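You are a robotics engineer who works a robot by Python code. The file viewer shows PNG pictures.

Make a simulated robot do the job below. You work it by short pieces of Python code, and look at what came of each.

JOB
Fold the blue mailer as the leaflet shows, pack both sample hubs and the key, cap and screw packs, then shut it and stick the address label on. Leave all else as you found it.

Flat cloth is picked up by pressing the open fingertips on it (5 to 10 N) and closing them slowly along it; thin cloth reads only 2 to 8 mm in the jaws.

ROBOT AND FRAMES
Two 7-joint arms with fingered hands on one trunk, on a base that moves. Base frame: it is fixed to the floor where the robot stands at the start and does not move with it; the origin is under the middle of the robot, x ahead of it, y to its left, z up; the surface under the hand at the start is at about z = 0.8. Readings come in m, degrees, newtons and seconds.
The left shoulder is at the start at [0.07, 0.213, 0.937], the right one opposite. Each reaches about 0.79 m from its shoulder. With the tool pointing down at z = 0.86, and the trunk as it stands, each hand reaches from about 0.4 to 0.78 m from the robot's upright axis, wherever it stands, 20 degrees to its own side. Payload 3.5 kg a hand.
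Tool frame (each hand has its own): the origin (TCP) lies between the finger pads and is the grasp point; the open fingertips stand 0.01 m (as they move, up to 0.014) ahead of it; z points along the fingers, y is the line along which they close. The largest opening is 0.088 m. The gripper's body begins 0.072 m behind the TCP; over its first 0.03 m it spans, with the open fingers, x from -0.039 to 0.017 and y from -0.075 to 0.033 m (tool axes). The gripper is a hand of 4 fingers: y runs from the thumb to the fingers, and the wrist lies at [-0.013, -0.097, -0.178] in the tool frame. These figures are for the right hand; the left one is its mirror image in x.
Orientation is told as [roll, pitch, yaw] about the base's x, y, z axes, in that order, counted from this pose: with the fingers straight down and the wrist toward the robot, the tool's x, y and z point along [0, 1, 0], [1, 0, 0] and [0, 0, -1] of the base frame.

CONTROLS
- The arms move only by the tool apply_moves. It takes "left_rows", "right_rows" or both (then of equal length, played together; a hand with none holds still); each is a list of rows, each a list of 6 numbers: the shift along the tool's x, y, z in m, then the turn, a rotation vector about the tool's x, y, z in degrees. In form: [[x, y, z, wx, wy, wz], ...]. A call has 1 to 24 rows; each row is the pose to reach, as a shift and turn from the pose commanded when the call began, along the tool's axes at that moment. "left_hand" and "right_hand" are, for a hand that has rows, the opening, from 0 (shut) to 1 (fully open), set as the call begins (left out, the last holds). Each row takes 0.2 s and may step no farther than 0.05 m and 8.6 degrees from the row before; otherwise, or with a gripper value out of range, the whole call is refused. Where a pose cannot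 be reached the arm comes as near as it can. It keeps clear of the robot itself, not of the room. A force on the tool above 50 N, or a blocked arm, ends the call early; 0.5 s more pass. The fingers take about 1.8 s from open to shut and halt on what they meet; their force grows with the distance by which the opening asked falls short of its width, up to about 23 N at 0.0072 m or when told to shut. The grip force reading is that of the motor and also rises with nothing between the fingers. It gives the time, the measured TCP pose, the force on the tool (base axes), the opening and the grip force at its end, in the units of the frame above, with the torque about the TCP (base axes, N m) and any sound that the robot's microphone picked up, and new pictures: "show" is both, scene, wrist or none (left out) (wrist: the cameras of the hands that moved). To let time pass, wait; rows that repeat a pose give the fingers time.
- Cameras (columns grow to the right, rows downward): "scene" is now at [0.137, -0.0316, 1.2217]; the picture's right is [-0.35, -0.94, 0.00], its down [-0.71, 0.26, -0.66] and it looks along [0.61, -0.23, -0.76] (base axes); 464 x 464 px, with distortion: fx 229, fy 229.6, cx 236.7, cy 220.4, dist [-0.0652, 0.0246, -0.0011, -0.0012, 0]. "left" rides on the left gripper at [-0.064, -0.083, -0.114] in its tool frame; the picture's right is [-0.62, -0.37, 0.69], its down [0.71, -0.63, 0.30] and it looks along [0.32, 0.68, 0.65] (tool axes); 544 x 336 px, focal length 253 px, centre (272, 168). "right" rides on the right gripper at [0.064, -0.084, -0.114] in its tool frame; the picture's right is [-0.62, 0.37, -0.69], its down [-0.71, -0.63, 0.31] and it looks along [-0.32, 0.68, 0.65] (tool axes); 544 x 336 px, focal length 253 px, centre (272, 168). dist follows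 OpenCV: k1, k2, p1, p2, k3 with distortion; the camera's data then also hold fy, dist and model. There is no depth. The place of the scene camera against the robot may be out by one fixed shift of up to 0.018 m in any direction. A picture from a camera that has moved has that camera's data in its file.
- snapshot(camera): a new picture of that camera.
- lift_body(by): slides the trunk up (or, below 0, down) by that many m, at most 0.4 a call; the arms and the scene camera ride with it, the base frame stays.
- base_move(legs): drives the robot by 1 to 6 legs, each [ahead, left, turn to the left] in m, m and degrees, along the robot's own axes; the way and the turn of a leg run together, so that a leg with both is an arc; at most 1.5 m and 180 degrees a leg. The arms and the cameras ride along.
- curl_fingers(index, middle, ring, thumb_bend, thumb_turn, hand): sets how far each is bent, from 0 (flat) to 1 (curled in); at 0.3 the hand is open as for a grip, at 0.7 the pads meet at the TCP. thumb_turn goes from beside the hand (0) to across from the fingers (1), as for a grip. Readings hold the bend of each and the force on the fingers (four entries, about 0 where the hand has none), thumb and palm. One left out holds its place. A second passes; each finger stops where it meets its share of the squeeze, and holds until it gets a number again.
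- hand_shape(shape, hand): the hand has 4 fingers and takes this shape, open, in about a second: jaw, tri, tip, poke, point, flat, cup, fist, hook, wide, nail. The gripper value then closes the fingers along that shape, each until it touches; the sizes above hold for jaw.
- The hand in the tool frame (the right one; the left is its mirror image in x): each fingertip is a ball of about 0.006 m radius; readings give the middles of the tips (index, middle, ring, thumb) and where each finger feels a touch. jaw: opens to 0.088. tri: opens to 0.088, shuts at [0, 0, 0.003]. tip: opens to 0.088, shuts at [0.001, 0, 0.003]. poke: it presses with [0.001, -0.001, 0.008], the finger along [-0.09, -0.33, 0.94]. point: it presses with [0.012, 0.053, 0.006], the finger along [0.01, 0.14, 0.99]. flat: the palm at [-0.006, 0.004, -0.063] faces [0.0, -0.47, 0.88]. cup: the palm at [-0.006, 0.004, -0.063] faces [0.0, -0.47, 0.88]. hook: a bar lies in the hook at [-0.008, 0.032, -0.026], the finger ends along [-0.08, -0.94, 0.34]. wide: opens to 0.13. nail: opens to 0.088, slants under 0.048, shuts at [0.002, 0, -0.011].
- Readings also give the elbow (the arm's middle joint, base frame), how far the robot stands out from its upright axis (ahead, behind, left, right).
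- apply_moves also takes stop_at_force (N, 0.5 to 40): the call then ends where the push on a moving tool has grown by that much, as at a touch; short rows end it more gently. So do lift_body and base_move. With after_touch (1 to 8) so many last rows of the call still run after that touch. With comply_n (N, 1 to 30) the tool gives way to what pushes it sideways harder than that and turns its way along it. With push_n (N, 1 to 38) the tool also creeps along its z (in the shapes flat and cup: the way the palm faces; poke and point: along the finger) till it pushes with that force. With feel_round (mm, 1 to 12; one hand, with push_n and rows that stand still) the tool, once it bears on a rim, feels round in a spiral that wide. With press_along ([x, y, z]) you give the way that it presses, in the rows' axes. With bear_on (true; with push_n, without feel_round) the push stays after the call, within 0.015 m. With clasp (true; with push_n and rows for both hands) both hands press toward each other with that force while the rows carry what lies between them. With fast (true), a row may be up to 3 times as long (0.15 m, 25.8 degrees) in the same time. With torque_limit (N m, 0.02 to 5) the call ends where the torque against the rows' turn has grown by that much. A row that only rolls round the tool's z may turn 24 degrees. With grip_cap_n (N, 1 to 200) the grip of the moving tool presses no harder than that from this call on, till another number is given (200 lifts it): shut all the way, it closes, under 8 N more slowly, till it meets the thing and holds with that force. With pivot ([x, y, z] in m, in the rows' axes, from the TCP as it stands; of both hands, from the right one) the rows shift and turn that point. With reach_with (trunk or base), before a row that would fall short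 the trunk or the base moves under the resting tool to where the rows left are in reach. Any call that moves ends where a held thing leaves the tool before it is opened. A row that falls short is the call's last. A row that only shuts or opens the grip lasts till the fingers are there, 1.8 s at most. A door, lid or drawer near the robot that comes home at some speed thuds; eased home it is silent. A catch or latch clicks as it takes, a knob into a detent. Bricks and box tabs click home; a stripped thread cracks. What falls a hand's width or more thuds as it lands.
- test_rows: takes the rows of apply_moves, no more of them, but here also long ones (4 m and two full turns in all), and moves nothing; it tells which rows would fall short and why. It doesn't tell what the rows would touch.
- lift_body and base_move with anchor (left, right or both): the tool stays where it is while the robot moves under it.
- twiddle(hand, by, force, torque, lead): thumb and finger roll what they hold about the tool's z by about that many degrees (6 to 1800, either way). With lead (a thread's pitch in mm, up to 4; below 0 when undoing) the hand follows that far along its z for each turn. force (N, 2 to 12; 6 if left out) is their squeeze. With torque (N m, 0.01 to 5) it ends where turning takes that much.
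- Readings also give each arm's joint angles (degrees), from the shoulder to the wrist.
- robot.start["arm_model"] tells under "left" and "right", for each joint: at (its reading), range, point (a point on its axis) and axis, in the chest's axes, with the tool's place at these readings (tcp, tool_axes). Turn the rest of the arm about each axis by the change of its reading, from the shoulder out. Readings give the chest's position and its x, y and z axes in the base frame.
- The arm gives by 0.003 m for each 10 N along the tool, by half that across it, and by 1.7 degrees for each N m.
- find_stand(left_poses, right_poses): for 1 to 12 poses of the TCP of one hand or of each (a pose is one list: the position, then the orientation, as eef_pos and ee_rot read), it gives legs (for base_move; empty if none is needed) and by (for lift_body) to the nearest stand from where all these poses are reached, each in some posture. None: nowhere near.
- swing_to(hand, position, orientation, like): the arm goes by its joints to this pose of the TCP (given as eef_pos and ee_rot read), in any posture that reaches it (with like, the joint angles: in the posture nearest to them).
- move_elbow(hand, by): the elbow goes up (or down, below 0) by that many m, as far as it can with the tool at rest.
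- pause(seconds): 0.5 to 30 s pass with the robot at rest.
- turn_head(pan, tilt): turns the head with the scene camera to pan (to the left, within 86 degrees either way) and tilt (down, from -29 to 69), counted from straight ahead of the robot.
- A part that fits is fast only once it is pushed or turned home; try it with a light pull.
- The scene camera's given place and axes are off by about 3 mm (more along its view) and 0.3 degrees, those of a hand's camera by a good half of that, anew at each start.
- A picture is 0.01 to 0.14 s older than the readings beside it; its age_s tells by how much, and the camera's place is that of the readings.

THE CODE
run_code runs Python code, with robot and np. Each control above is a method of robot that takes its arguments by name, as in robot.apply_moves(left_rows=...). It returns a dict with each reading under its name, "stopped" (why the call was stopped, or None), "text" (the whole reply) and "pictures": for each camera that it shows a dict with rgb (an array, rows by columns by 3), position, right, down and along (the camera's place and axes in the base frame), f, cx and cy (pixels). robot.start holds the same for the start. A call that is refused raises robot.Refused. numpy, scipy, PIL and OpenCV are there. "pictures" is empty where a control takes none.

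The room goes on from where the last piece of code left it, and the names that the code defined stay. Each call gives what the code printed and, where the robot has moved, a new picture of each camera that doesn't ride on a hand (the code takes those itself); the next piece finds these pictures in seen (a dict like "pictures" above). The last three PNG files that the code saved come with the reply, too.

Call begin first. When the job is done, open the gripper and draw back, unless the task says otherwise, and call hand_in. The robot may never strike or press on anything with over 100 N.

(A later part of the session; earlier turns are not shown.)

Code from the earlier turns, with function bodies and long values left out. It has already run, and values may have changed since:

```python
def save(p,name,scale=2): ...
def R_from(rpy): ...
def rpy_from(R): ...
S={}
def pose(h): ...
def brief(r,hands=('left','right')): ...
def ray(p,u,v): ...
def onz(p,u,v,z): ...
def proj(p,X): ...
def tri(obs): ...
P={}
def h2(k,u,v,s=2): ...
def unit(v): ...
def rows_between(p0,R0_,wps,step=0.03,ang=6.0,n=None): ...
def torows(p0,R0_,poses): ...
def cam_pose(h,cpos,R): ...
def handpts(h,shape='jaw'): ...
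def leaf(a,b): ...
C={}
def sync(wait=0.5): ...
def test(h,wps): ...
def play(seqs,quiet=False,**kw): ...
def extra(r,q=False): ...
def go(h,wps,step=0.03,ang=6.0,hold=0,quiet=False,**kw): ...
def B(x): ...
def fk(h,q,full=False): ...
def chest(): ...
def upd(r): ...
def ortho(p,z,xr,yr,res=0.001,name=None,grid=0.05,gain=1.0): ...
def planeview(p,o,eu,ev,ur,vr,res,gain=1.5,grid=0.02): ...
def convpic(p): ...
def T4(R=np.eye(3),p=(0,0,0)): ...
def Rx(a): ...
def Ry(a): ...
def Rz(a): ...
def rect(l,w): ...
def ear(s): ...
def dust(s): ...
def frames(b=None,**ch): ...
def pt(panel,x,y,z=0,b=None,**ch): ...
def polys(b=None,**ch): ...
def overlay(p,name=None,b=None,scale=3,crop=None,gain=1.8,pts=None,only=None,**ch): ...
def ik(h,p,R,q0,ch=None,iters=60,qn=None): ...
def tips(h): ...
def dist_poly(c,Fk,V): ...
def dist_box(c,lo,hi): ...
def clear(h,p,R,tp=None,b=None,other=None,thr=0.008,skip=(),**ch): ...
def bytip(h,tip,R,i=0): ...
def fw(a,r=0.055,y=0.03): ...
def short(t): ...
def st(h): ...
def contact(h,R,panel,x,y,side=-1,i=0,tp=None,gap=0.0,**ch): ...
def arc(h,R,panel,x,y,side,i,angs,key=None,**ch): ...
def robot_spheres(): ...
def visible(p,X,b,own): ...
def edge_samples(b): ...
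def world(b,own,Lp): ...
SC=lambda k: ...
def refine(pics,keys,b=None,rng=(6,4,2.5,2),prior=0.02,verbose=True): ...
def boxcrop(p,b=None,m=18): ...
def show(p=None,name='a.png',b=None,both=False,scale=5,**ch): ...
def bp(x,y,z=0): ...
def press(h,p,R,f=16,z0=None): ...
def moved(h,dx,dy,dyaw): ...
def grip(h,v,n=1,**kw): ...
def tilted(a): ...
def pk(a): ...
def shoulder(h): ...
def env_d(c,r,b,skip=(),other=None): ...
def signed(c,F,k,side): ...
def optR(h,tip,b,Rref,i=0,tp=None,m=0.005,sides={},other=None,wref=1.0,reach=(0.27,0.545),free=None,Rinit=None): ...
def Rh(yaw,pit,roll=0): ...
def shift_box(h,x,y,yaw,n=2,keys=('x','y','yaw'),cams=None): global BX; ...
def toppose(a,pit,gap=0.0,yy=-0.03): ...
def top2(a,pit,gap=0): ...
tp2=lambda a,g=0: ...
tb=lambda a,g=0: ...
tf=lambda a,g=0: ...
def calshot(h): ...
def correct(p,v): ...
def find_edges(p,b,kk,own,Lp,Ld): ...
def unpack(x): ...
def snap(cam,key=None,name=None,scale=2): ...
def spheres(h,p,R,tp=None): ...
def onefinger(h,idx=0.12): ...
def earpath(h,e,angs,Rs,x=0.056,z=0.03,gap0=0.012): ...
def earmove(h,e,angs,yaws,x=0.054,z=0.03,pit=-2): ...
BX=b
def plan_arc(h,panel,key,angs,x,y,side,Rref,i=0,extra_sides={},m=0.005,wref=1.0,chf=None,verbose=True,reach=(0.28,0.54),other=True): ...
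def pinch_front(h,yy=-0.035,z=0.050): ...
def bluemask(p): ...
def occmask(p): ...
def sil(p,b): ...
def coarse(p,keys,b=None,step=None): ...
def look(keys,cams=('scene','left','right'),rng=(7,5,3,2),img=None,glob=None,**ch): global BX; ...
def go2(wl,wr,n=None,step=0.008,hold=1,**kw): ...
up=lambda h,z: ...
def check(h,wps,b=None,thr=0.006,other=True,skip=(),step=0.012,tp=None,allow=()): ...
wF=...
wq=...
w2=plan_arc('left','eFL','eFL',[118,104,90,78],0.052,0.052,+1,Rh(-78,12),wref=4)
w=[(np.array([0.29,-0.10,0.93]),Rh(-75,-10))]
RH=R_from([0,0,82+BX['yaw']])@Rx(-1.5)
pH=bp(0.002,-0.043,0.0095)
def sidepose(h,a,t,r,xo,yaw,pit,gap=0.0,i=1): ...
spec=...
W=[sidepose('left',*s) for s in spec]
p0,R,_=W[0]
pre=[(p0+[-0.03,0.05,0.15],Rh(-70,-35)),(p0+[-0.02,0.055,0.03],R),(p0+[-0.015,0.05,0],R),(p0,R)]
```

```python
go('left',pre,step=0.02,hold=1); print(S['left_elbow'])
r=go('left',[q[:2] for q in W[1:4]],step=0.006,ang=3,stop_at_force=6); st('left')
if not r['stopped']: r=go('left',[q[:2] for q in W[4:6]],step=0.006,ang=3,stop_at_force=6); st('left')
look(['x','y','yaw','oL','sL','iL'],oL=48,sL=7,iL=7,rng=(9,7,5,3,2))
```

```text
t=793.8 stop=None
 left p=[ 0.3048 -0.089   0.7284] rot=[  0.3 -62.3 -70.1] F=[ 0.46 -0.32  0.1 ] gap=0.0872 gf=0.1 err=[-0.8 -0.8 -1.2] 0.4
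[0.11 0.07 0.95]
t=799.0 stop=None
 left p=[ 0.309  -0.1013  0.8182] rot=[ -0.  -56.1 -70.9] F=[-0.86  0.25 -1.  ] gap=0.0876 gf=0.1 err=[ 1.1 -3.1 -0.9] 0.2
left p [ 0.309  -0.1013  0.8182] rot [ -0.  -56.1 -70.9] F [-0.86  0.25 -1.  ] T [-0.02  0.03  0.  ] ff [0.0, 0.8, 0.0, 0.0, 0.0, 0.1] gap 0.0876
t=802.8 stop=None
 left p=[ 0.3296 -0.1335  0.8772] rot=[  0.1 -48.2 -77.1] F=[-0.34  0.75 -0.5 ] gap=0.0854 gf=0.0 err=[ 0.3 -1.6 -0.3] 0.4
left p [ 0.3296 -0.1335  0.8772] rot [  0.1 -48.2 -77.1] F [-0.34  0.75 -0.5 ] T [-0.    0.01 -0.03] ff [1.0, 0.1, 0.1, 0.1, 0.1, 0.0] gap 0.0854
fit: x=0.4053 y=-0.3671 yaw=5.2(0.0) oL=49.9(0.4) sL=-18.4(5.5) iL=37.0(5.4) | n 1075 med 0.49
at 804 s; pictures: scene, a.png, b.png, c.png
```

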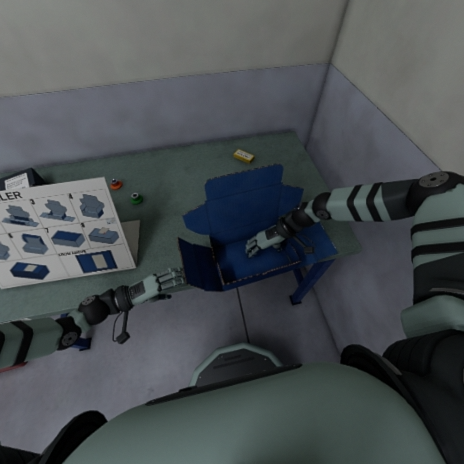

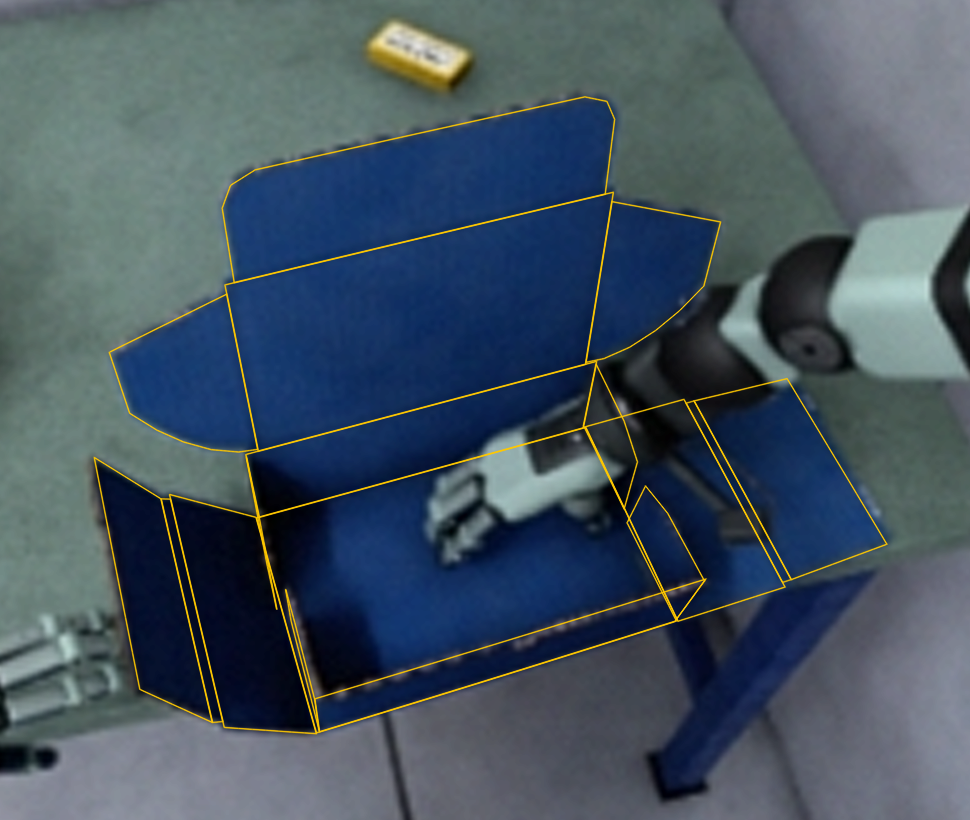

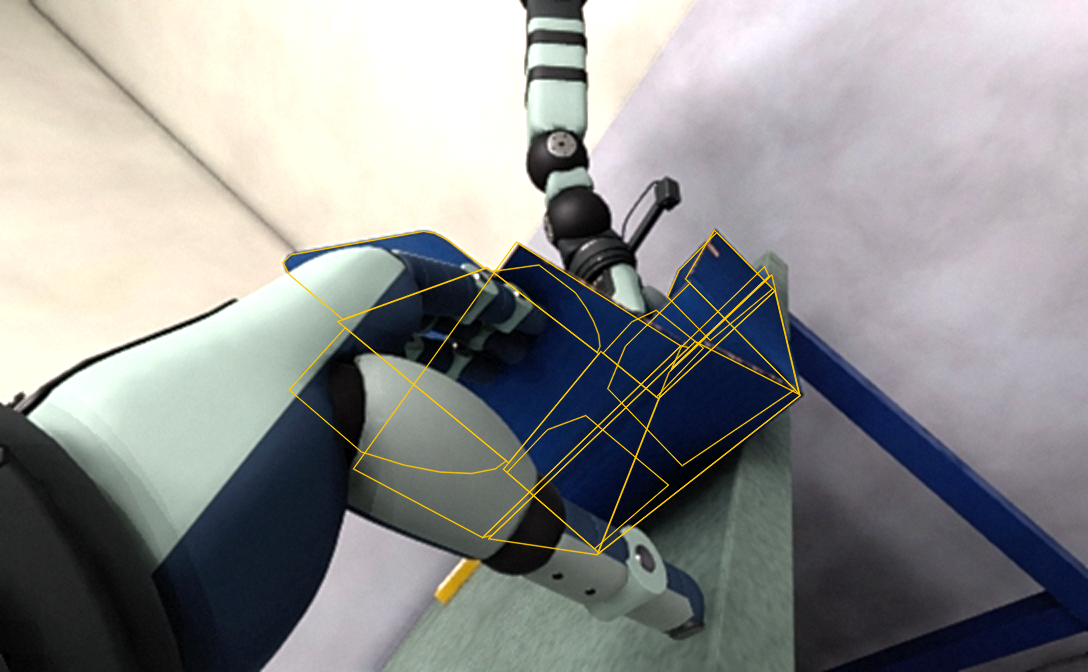

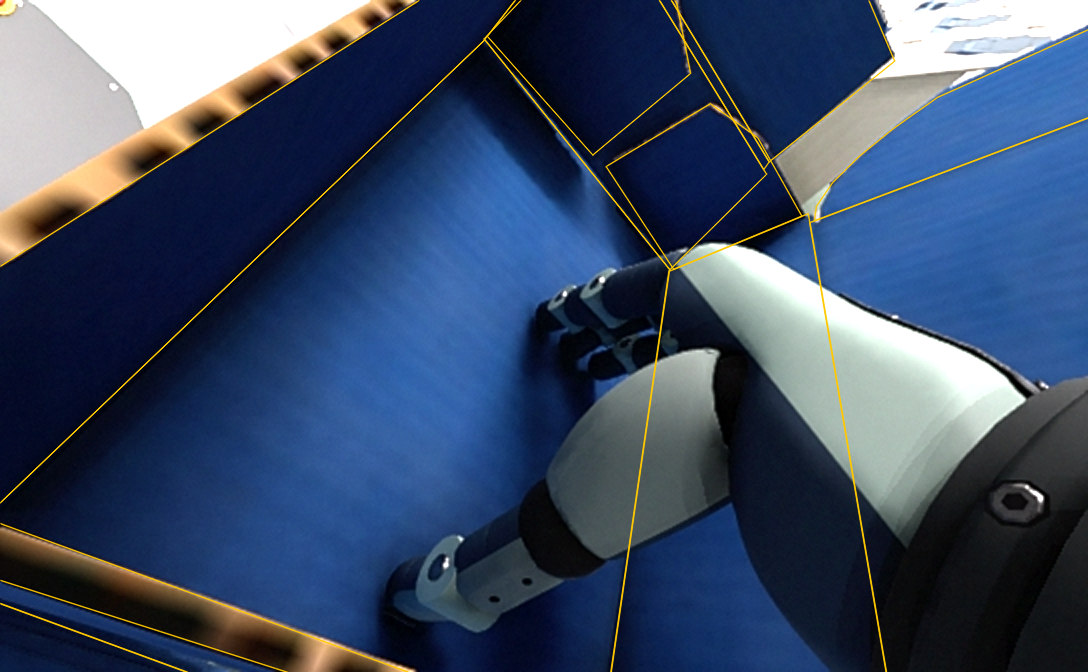

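```python
BX.update(sL=9,iL=9)
spec=[(65,18,0.055,-0.015,86,-48,0),(80,18,0.055,0.0,90,-50,0),(89,22,0.055,0.005,90,-53,0)]
W=[sidepose('left',*s) for s in spec]
r=go('left',[q[:2] for q in W],step=0.006,ang=3,stop_at_force=6); st('left')
look(['x','y','yaw','oL','iL','front','back'],oL=88,sL=12,iL=12,rng=(7,5,3,2))
```

```text
t=811.7 stop=None
 left p=[ 0.3896 -0.2284  0.9036] rot=[  0.4 -53.1 -85.4] F=[ 0.58  1.32 -0.1 ] gap=0.0869 gf=0.1 err=[ 1.4 -1.2  1.5] 0.4
left p [ 0.3896 -0.2284  0.9036] rot [  0.4 -53.1 -85.4] F [ 0.58  1.32 -0.1 ] T [-0.03  0.    0.01] ff [0.1, 1.4, 0.0, 0.1, 0.0, 0.1] gap 0.0869
fit: x=0.4064 y=-0.3679 yaw=5.4(0.0) oL=91.4(0.4) iL=5.1(0.9) front=85.1(0.1) back=87.3(0.1) | n 598 med 0.27
at 813 s; pictures: scene, a.png, b.png, c.png
```

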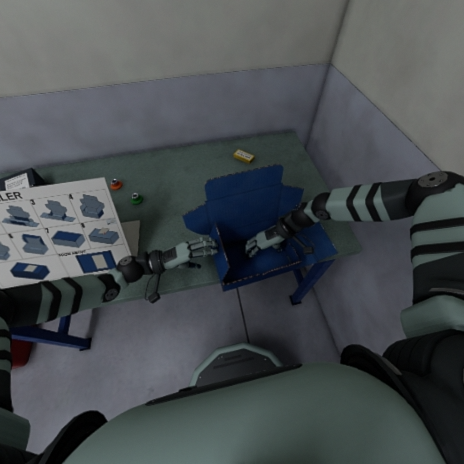

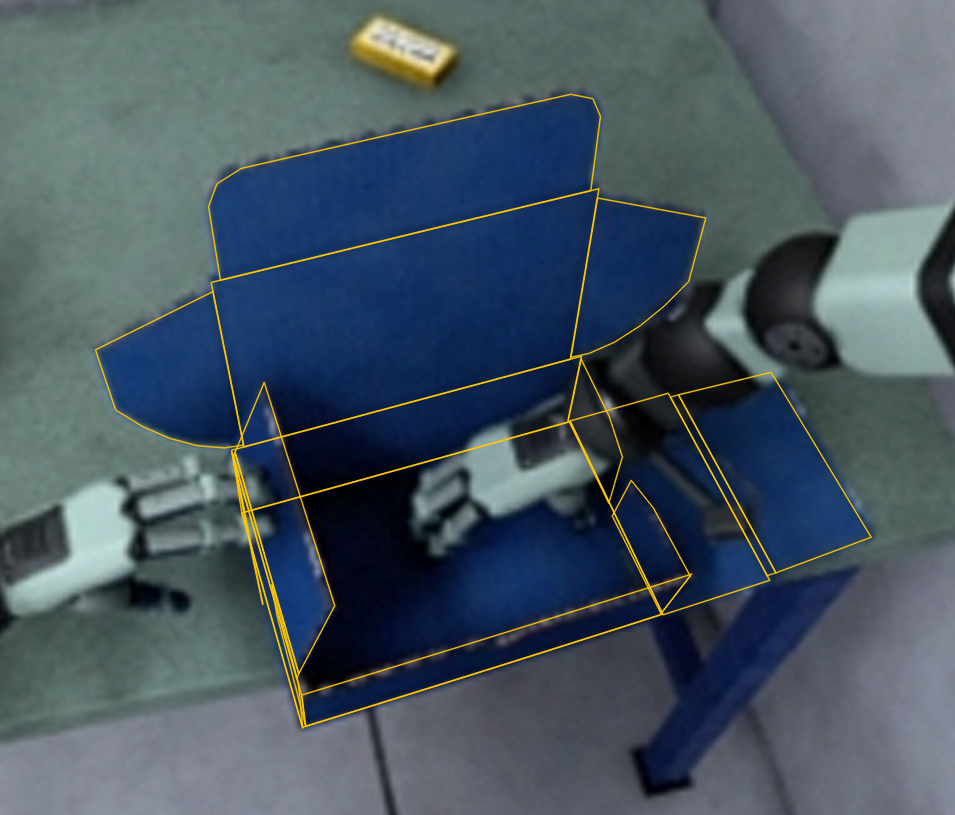

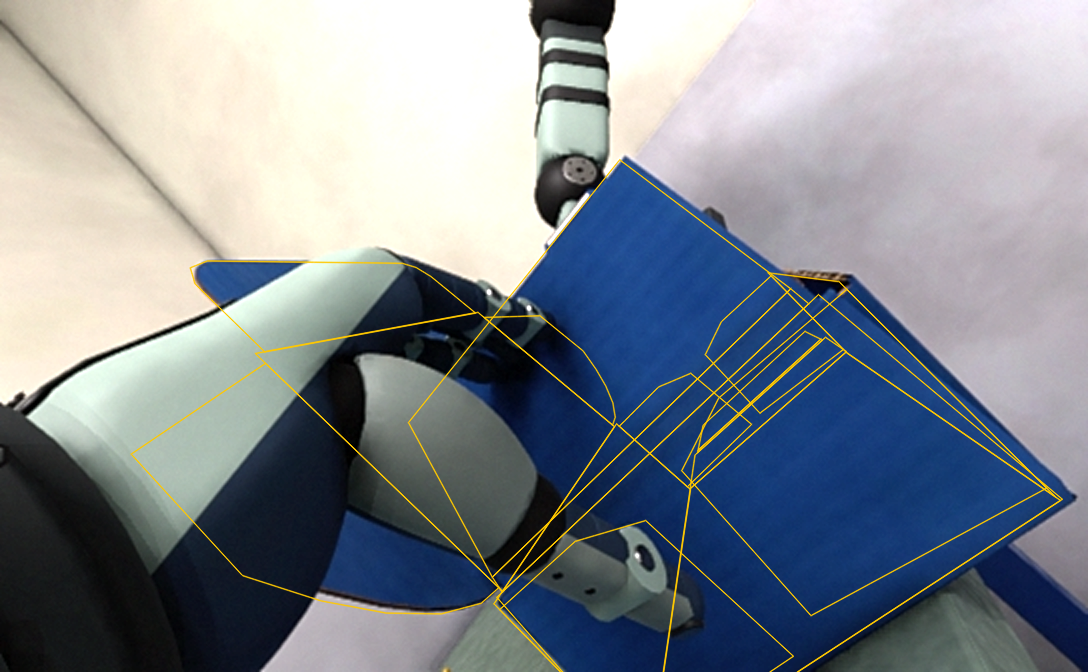

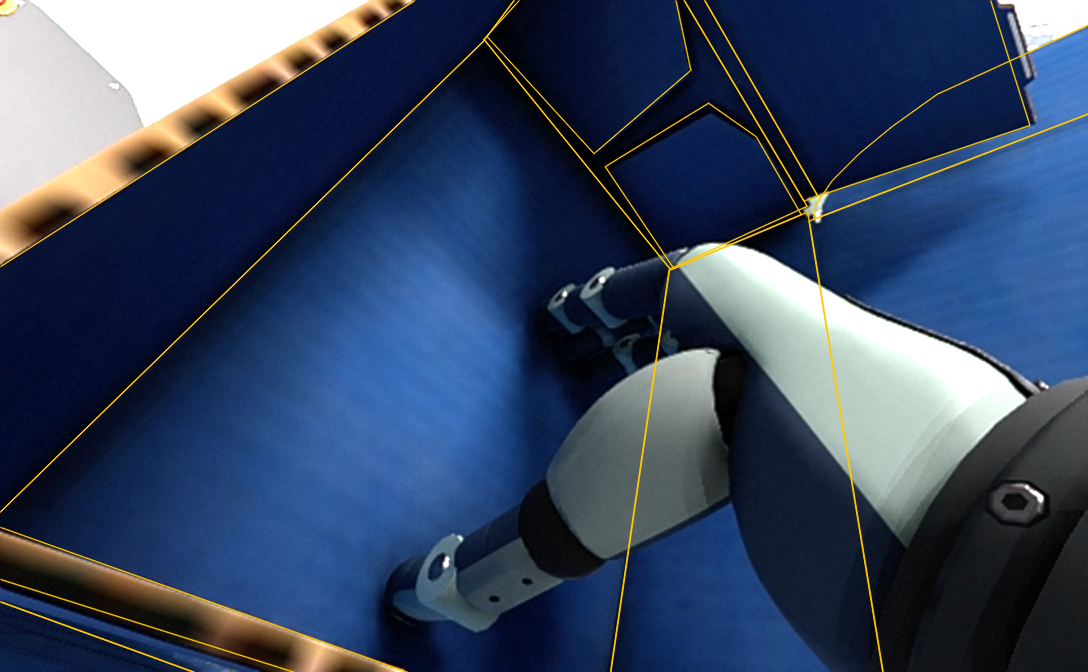

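```python
def jawtips(h,v):
    d=0.006+0.044*v; z=0.003-0.002*v*v; m=-1 if h=='left' else 1
    return np.array([[0.005*m,d,z+0.0005],[-0.009*m,d,z+0.0008],[-0.023*m,d,0],[0,-d-0.0005,z-0.0005]])
def rollpose(h,t,pit,r=0.052,xo=0.0,ut=-0.0085,free=False):
    s='L' if h=='left' else 'R'; sg=1 if s=='L' else -1
    ch={'o'+s:90,'s'+s:t/2,'i'+s:t/2}; R=Rh(BX['yaw']-sg*90,pit)
    Fi=frames(**ch)['i'+s]; f=(Fi@np.array([r,-sg*xo,-0.00675,1]))[:3]
    Fb=frames()['base']; fb=(f-Fb[:3,3])@Fb[:3,:3]; uf=0.121-sg*fb[1]
    d=(uf-ut)/np.cos(np.radians(pit)); v=1.0 if free else float(np.clip((d-0.0125)/0.088,0,1))
    tp=jawtips(h,v); tm=(tp[0]+tp[1])/2
    return f-R@tm,R,v,ch,tp
spec=[(30,-56,True),(45,-57,True),(60,-55,True),(72,-52,False),(85,-42,False),(98,-32,False),(112,-22,False),(126,-13,False),(140,-5,False),(153,1,False),(164,4,False),(173,5,False)]
RP_=[rollpose('left',t,pit,r=np.interp(t,[90,170],[0.054,0.047]),xo=-0.004,free=fr) for t,pit,fr in spec]
for s,(p,R,v,ch,tp) in zip(spec,RP_): print(s[0],p,round(v,2),'thumb z %.3f'%((p+R@tp[3])[2]-0.802),clear('left',p,R,tp=tp,other=pose('right'),thr=0.004,**ch),'||',clear('right',*pose('right'),skip=('base','table'),thr=0.012,**ch))
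print(short(test('left',[q[:2] for q in RP_])))
```

```text
30 [ 0.3884 -0.2415  0.8958] 1.0 thumb z 0.052 iL:middle_tip -0,index_tip 0,ring_tip 2 || 
45 [ 0.3897 -0.2552  0.8879] 1.0 thumb z 0.043 iL:middle_tip -0,index_tip 0,ring_tip 2 || 
60 [ 0.3906 -0.2645  0.8784] 1.0 thumb z 0.035 iL:middle_tip -0,index_tip 0,ring_tip 1 || 
72 [ 0.391  -0.269   0.8701] 0.99 thumb z 0.028 oL:thumb_tip 3 | iL:middle_tip -0,index_tip 0,ring_tip 1 || 
85 [ 0.3912 -0.2712  0.8682] 0.87 thumb z 0.036 oL:thumb_tip 3 | iL:middle_tip -0,index_tip 0,ring_tip 2 || 
98 [ 0.3913 -0.2718  0.8648] 0.76 thumb z 0.041 oL:thumb_tip 2 | iL:middle_tip -0,index_tip 0,ring_tip 2 || 
112 [ 0.3912 -0.2709  0.86  ] 0.65 thumb z 0.043 oL:thumb_tip 2 | iL:middle_tip -0,index_tip 0,ring_tip 2 || 
126 [ 0.391  -0.2686  0.8546] 0.55 thumb z 0.044 oL:thumb_tip 2 | iL:middle_tip -0,index_tip 0,ring_tip 2 || 
140 [ 0.3907 -0.2652  0.8495] 0.45 thumb z 0.043 oL:thumb_tip 2 | iL:middle_tip -0,index_tip 0,ring_tip 2 || 
153 [ 0.3903 -0.2611  0.8451] 0.34 thumb z 0.041 oL:thumb_tip 2,thumb 4 | iL:middle_tip -0,index_tip 0,ring_tip 2 || 
164 [ 0.3899 -0.2572  0.8417] 0.25 thumb z 0.039 oL:thumb_tip 2,thumb 4 | iL:middle_tip -0,index_tip 0,ring_tip 1 || 
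173 [ 0.3896 -0.2537  0.8393] 0.17 thumb z 0.036 oL:thumb_tip 2,thumb 4 | iL:middle_tip -0,index_tip 0,ring_tip 1 || 
every row is in reach
at 816 s; pictures: scene
```

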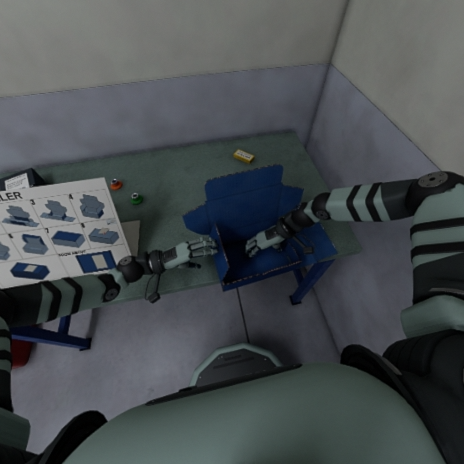

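```python
def rollrun(h,items):
    for p,R,v,ch,tp in items:
        r=go(h,(p,R),step=0.005,ang=3,quiet=True,stop_at_force=9,**{h+'_hand':v}); print(sum(ch[k] for k in ch if k[0]!='o'),end=' '); st(h)
        if r['stopped']: return False
    return True
rollrun('left',RP_[:6])
look(['x','y','yaw','oL','iL'],oL=90,sL=49,iL=49,rng=(7,5,3,2))
```

```text
30.0 left p [ 0.3888 -0.2436  0.8954] rot [ -0.3 -56.2 -84.6] F [0.   1.12 1.3 ] T [-0.08 -0.    0.06] ff [0.0, 1.4, 0.0, 0.0, 0.0, 0.1] gap 0.087
45.0 left p [ 0.3891 -0.2569  0.888 ] rot [  0.3 -57.1 -85.2] F [-0.19  2.2   0.8 ] T [-0.14 -0.02 -0.02] ff [0.0, 2.1, 0.0, 0.0, 0.0, 0.0] gap 0.0874
60.0 left p [ 0.3911 -0.2652  0.8787] rot [  0.  -55.4 -84.7] F [-0.78  2.1   1.2 ] T [-0.09 -0.03  0.01] ff [0.1, 1.6, 0.0, 0.1, 0.0, 0.0] gap 0.0863
72.0 left p [ 0.3922 -0.2714  0.8692] rot [  0.1 -52.  -84.8] F [-0.68  0.39  2.3 ] T [-0.12 -0.04  0.02] ff [0.2, 2.0, 0.0, 0.0, 0.0, 0.0] gap 0.0863
85.0 left p [ 0.3921 -0.2722  0.8683] rot [  0.2 -42.  -84.8] F [-0.83  2.39  1.  ] T [0.01 0.02 0.01] ff [1.8, 0.0, 0.1, 0.0, 2.4, 0.0] gap 0.0768
98.0 left p [ 0.3906 -0.2734  0.8652] rot [ -0.2 -32.2 -84.4] F [-0.08  1.   -0.4 ] T [-0.01  0.03 -0.01] ff [2.2, 0.1, 0.0, 0.0, 2.6, 0.1] gap 0.066
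fit: x=0.4062 y=-0.3663 yaw=5.8(0.0) oL=91.7(0.2) iL=45.4(0.3) | n 716 med 0.48
at 828 s; pictures: scene, a.png, b.png, c.png
```

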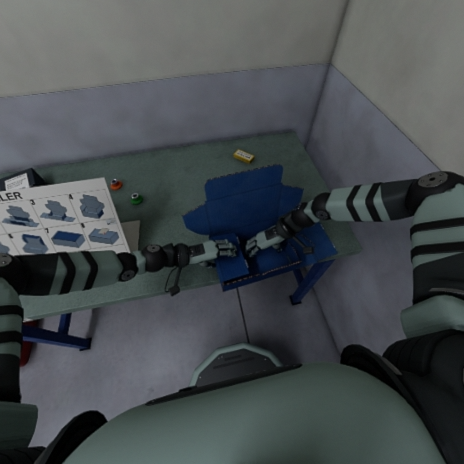

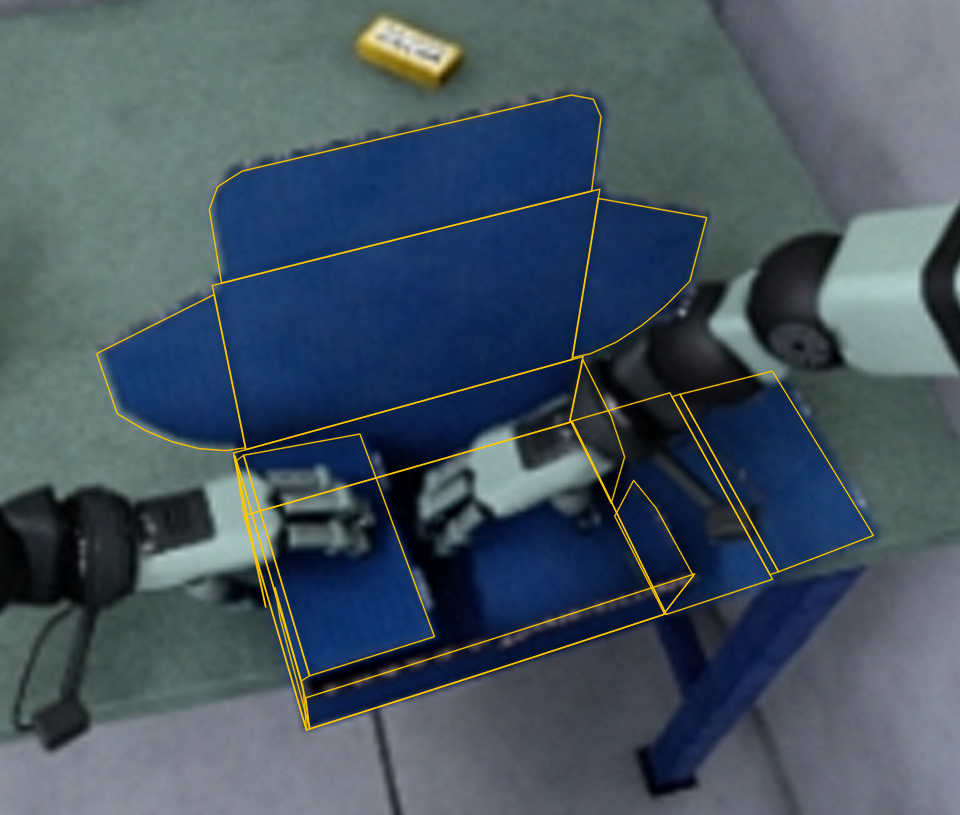

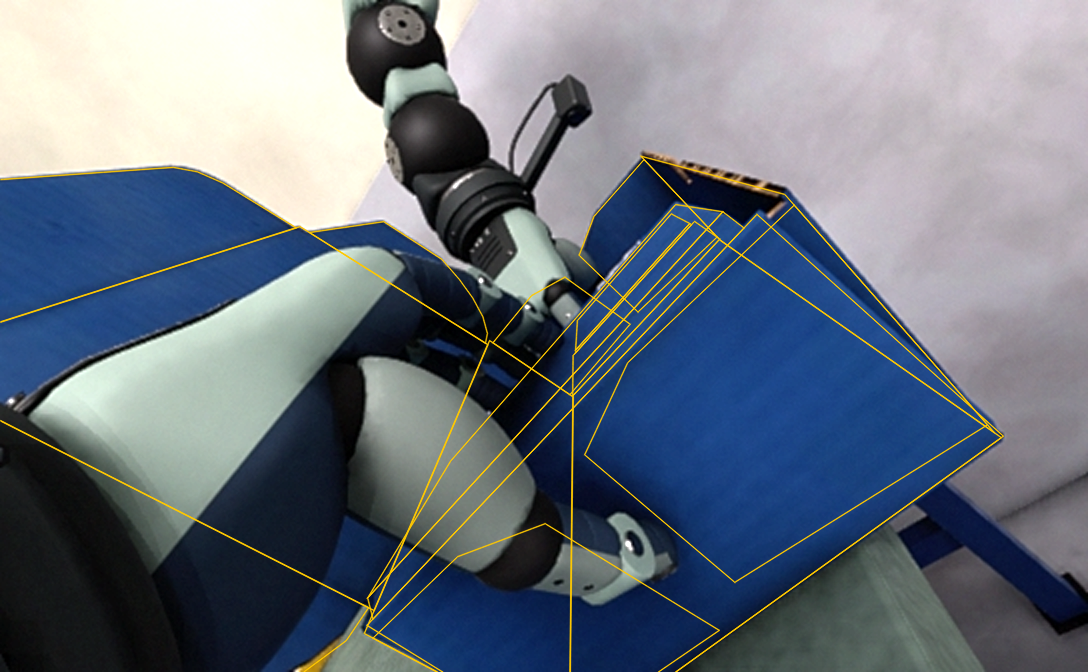

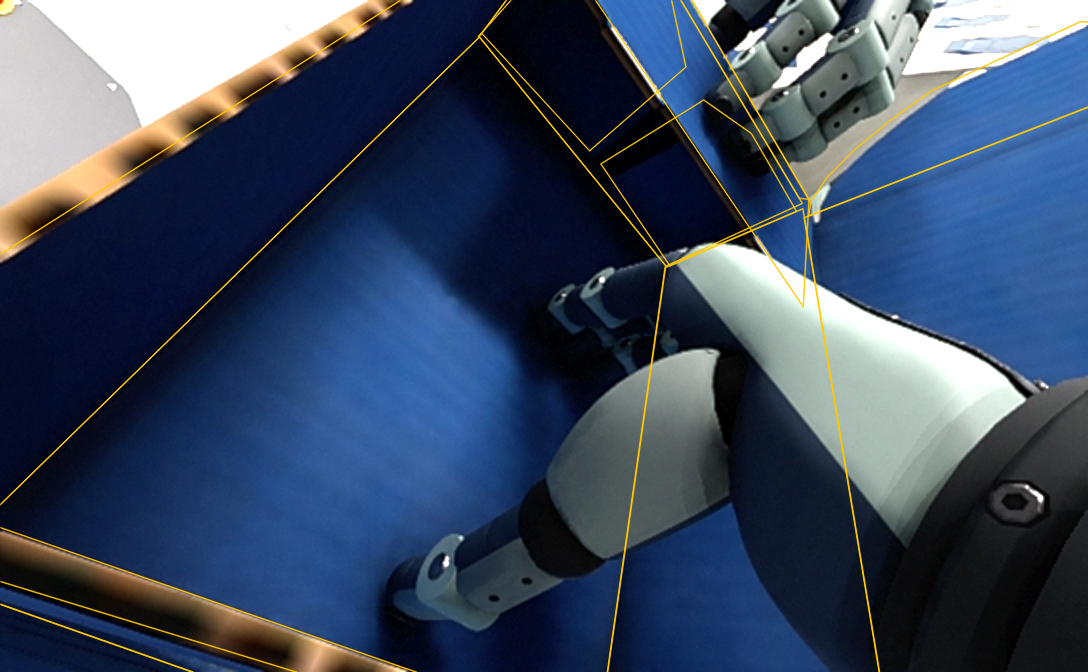

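```python
RP_=[rollpose('left',t,pit,r=np.interp(t,[90,170],[0.054,0.047]),xo=-0.004,free=fr,ut=-0.0095) for t,pit,fr in spec]
rollrun('left',RP_[6:11])
look(['x','y','yaw','oL','iL'],oL=90,sL=82,iL=80,rng=(7,5,3,2),img=['scene'])
show(P['last_right'],'b.png',both=True)
```

```text
112.0 left p [ 0.3894 -0.271   0.861 ] rot [ -0.2 -22.2 -84.3] F [0.89 0.16 1.4 ] T [-0.05  0.    0.01] ff [1.6, 0.1, 0.7, 0.0, 0.9, 0.0] gap 0.0571
126.0 left p [ 0.3903 -0.2675  0.8542] rot [  0.1 -13.  -84.3] F [ 0.54 -0.21  1.1 ] T [-0.    0.02  0.03] ff [2.3, 0.0, 0.0, 0.0, 2.1, 0.1] gap 0.0474
140.0 left p [ 0.3893 -0.2656  0.8486] rot [ -0.1  -4.8 -84.1] F [0.28 1.27 2.2 ] T [ 0.   -0.01  0.06] ff [2.7, 0.1, 0.1, 0.1, 4.1, 0.0] gap 0.0383
153.0 left p [ 0.3906 -0.2589  0.8455] rot [ -0.1   1.  -83.9] F [-0.03  3.04  2.6 ] T [-0.01  0.03 -0.03] ff [2.1, 0.1, 0.1, 0.0, 5.1, 0.0] gap 0.0277
164.0 left p [ 0.389  -0.2564  0.8433] rot [  0.2   3.7 -84.2] F [-0.34  1.36  4.6 ] T [-0.08  0.01  0.01] ff [8.8, 1.3, 0.0, 0.0, 11.1, 0.0] gap 0.0231
fit: x=0.4068 y=-0.3670 yaw=5.3(0.0) oL=88.8(0.1) iL=66.5(0.7) | n 661 med 0.58
at 839 s; pictures: scene, a.png, b.png
```

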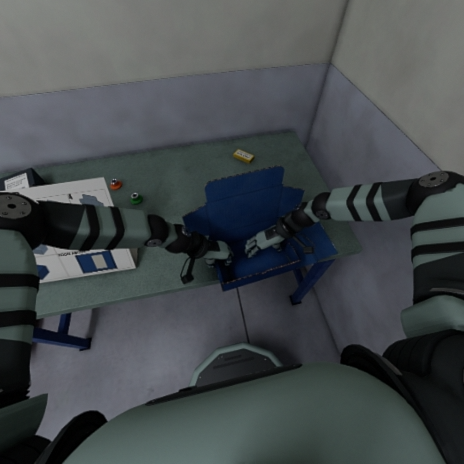

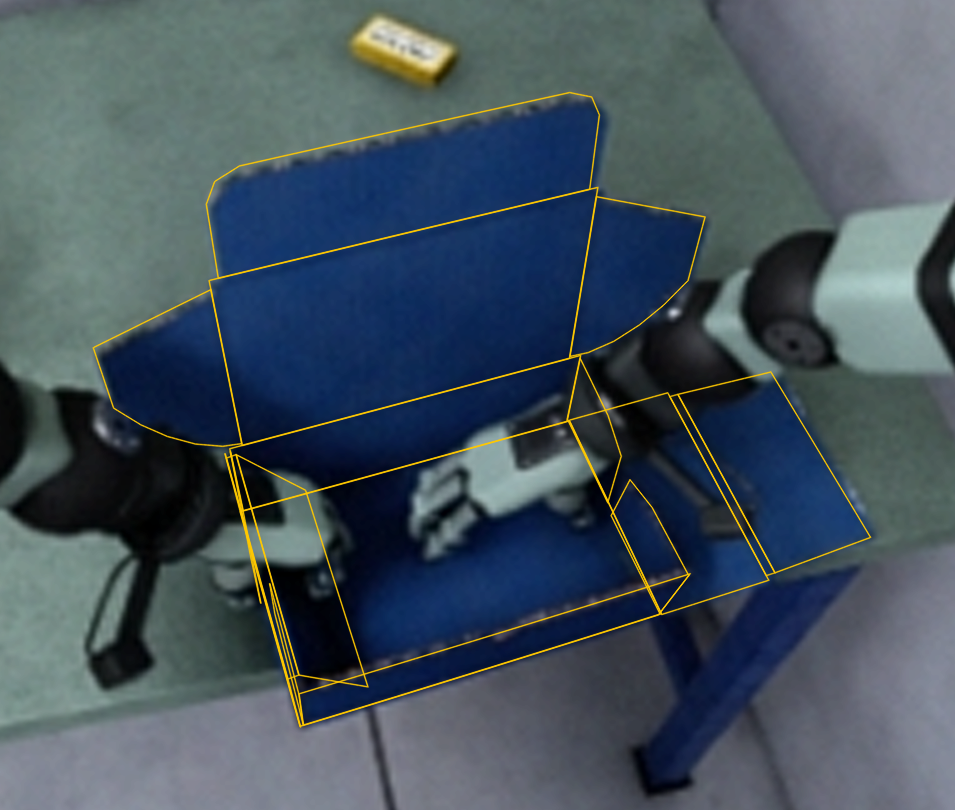

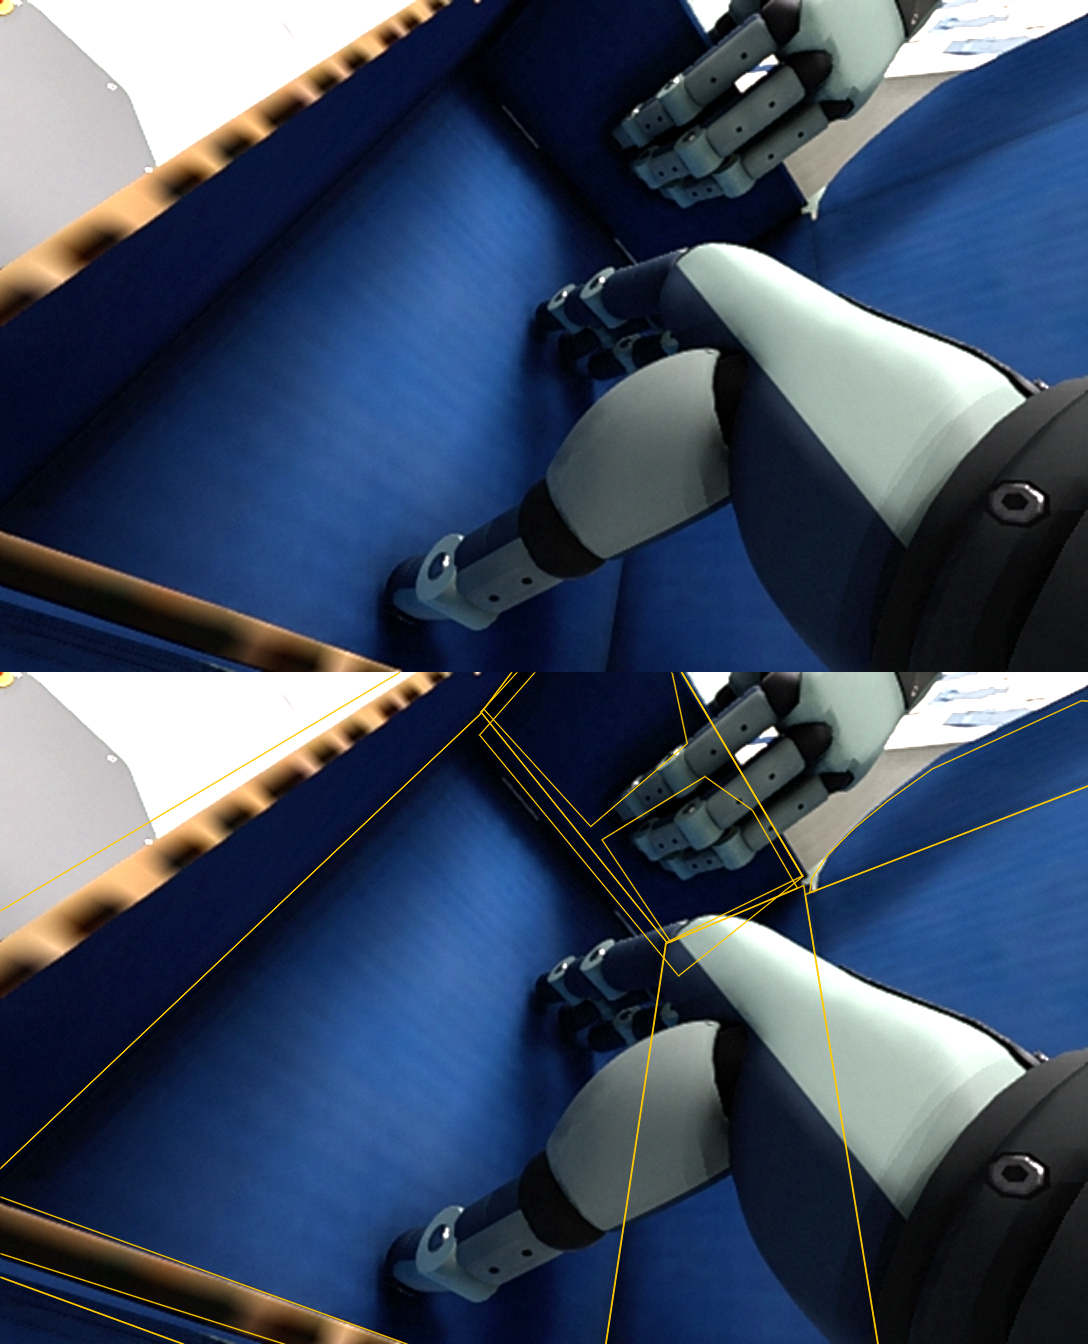

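```python
def wallpose(h,v,z,pit=4,ut=-0.0085,xo=-0.004):
    sg=1 if h=='left' else -1; R=Rh(BX['yaw']-sg*90,pit); tp=jawtips(h,v)
    return bp(xo,sg*(0.121-ut),z)-R@tp[3],R
for v in (0.19,0.14):
    r=go('left',wallpose('left',v,0.039),step=0.003,hold=2,quiet=True,left_hand=v); st('left'); print(S['left_grasp_force'],tips('left'))
snap('scene');snap('right');show(P['last_right'],'b.png',both=True)
```

```text
left p [ 0.3917 -0.2556  0.8412] rot [  0.1   3.6 -85.1] F [-3.05 -1.15  1.3 ] T [-0.08 -0.   -0.03] ff [8.6, 2.6, 1.3, 0.0, 11.5, 0.0] gap 0.019
10.2 [[-0.0058  0.0172  0.0042]
 [ 0.009   0.0178  0.0028]
 [ 0.0232  0.0173  0.    ]
 [-0.0022 -0.0128  0.002 ]]
left p [ 0.3916 -0.2535  0.8422] rot [  0.    3.6 -84.9] F [-2.11 -2.41  0.4 ] T [-0.07  0.01 -0.01] ff [13.2, 3.4, 2.0, 0.0, 16.3, 0.0] gap 0.0178
19.2 [[-0.0051  0.0159  0.0031]
 [ 0.0083  0.017   0.0018]
 [ 0.0225  0.0161 -0.0002]
 [-0.0001 -0.0112  0.0017]]
at 845 s; pictures: scene, b.png
```

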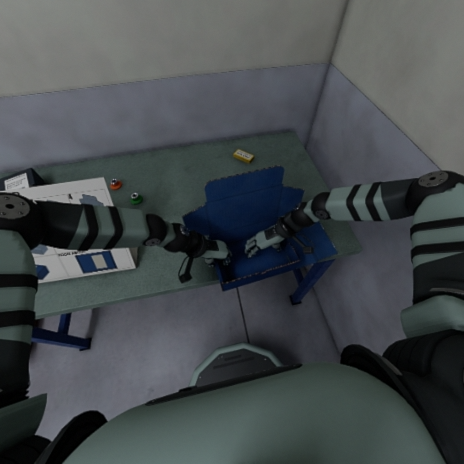

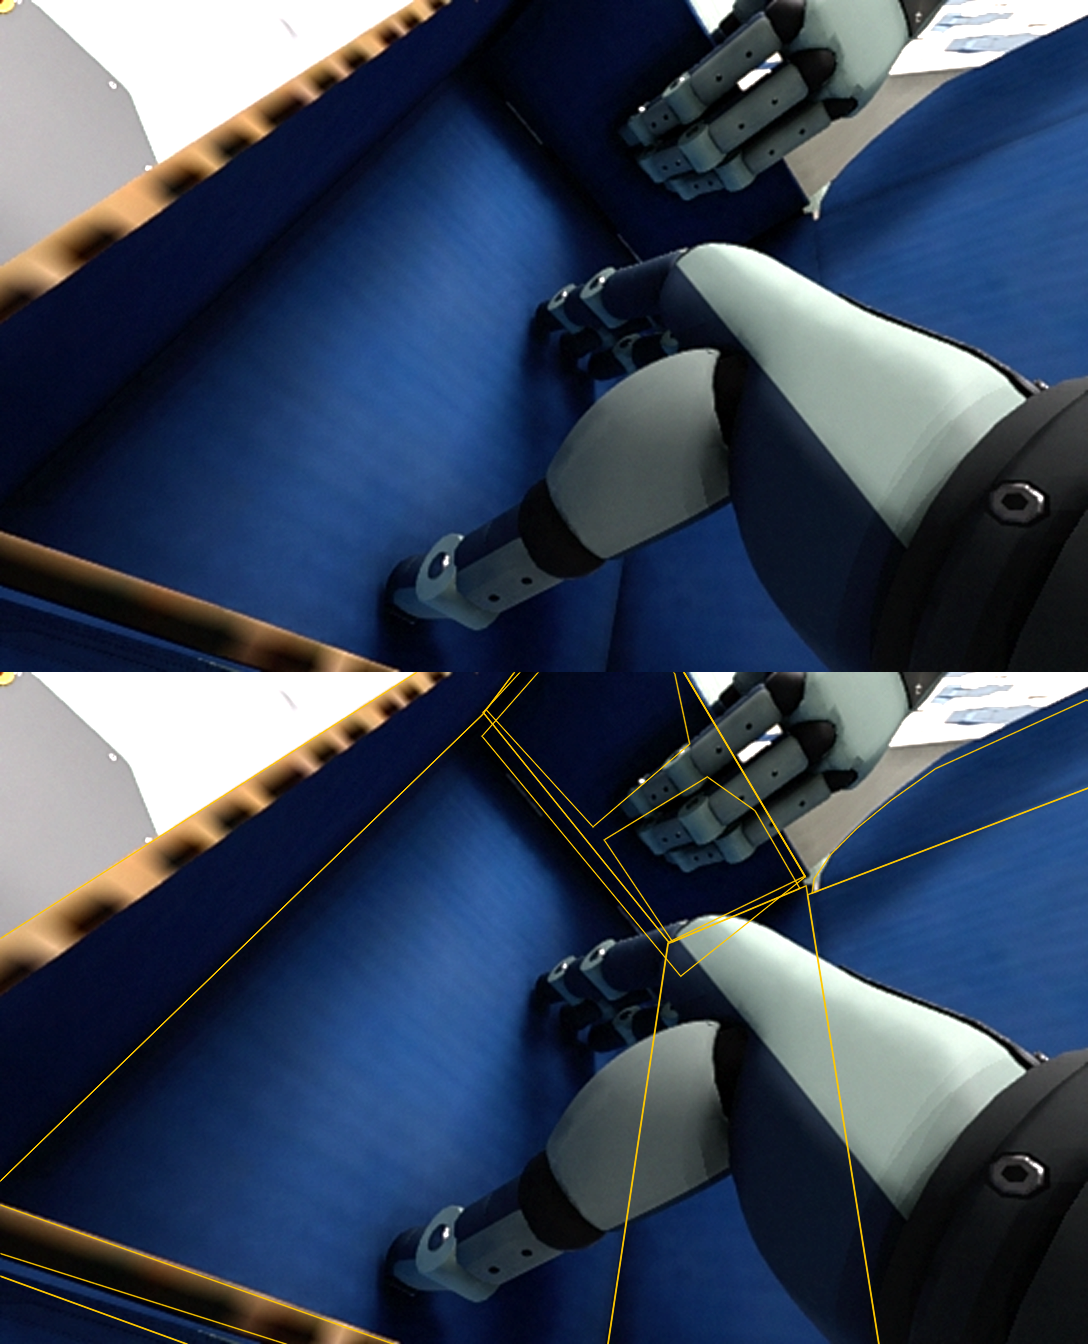

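```python
r=grip('left',0.0,4); st('left')
p0,R=C['left']; th_=p0+R@tips('left')[3]
for pit in(-2,-8):
    R2=Rh(BX['yaw']-90,pit); r=go('left',(th_-R2@tips('left')[3]+[0,0,0.001],R2),step=0.002,ang=1.5,hold=2,quiet=True); st('left'); st('right')
snap('scene');snap('right');show(P['last_right'],'b.png',both=True)
```

```text
left p [ 0.3893 -0.2528  0.8409] rot [ -0.    3.8 -85.1] F [-3.73 -1.27 -0.1 ] T [-0.08  0.01 -0.1 ] ff [13.0, 3.9, 2.1, 0.0, 18.4, 0.0] gap 0.0156
left p [ 0.3914 -0.2511  0.8415] rot [ -0.1  -1.9 -84.9] F [-0.86  3.71  0.  ] T [ 0.02  0.01 -0.02] ff [9.4, 1.6, 1.7, 0.1, 16.8, 0.0] gap 0.0133
right p [ 0.4122 -0.4078  0.8117] rot [-0.3 -1.9 87.4] F [-0.54 -1.52 19.1 ] T [-0.06 -0.02 -0.07] ff [0.0, 9.6, 0.0, 0.1, 9.9, 0.0] gap 0.0777
left p [ 0.3927 -0.2493  0.8422] rot [  0.   -7.9 -84.8] F [0.14 2.06 0.3 ] T [0.05 0.03 0.05] ff [12.4, 2.3, 1.4, 0.0, 18.0, 0.0] gap 0.01
right p [ 0.4125 -0.4082  0.812 ] rot [-0.5 -2.1 87.3] F [-1.23 -1.64 21.5 ] T [-0.03 -0.06 -0.09] ff [0.0, 10.3, 0.0, 0.0, 10.4, 0.0] gap 0.0784
at 853 s; pictures: scene, b.png
```

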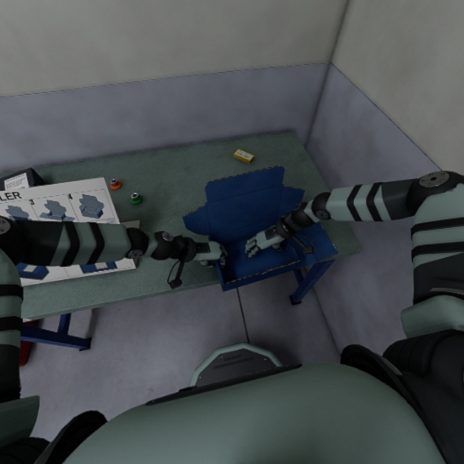

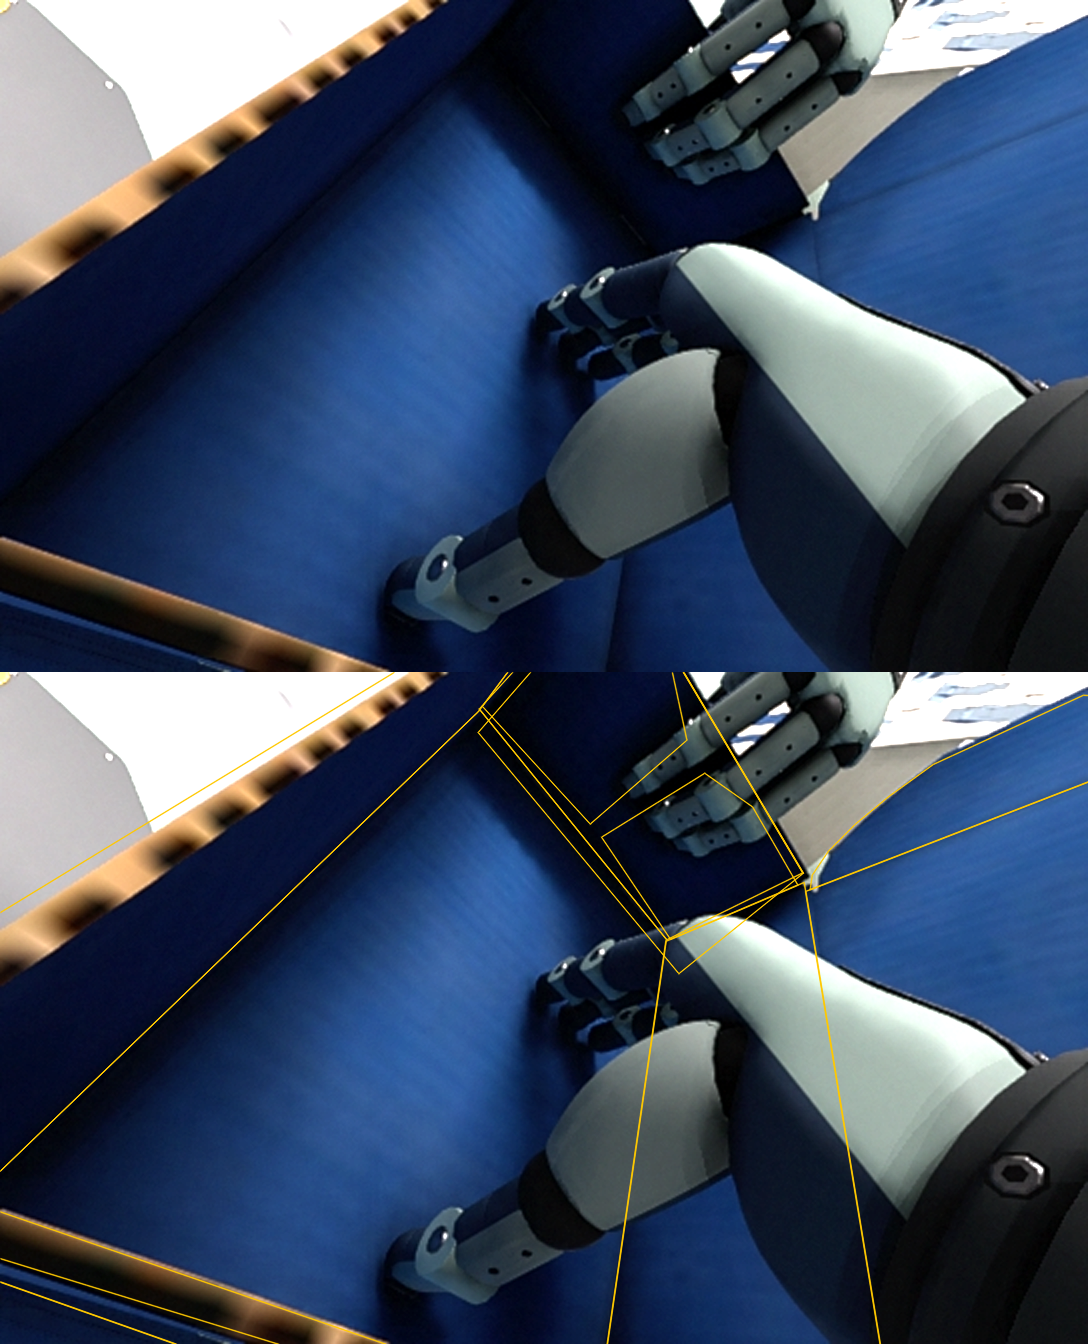

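```python
for pit in(-13,-18):
    R2=Rh(BX['yaw']-90,pit); r=go('left',(th_-R2@tips('left')[3]+[0,0,0.001],R2),step=0.002,ang=1.5,hold=3,quiet=True); st('left'); print(S['left_grasp_force'])
    if 'click' in r['text']: break
print(r['text'][-600:])
snap('scene');snap('right');show(P['last_right'],'b.png',both=True)
```

```text
left p [ 0.3922 -0.2489  0.8426] rot [  0.  -12.7 -85.2] F [-2.7   0.33  0.8 ] T [ 0.12  0.01 -0.05] ff [13.4, 3.2, 1.2, 0.0, 18.3, 0.1] gap 0.0088
23.1
left p [ 0.3908 -0.2491  0.8436] rot [ -0.2 -17.5 -84.8] F [-0.23  0.16 -2.  ] T [ 0.16  0.04 -0.03] ff [15.0, 3.4, 1.6, 0.1, 19.8, 0.1] gap 0.0088
23.2
0.002], [-0.023, 0.0508, -0.0003], [-0.0001, -0.0503, -0.0002]]
right_touch: [-, [-0.0066, 0.0522, 0.0087], -, [0.0029, -0.0554, 0.0062]]
right_joint angles: [89.6, 43.6, 46.9, 91.8, 14.6, -21.9, -123.5]
right_elbow: [0.1483, -0.6821, 1.2004]
left joints allow a turn about the tool's z of: [120.0, -80.0]
trunk travel left (down, up): [-0.785, 0.055]
robot x, y, heading: [-0.0719, -0.2345, -10.2]
stands out: [0.504, 0.265, 0.41, 0.479]
chest position: [-0.0727, -0.2342, 1.2216]
chest axes: [[0.9846, -0.1749, -0.002], [0.1749, 0.9846, 0.0001], [0.002, -0.0004, 1.0]]
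head pan, tilt: [-12.0, 55.9]
at 861 s; pictures: scene, b.png
```

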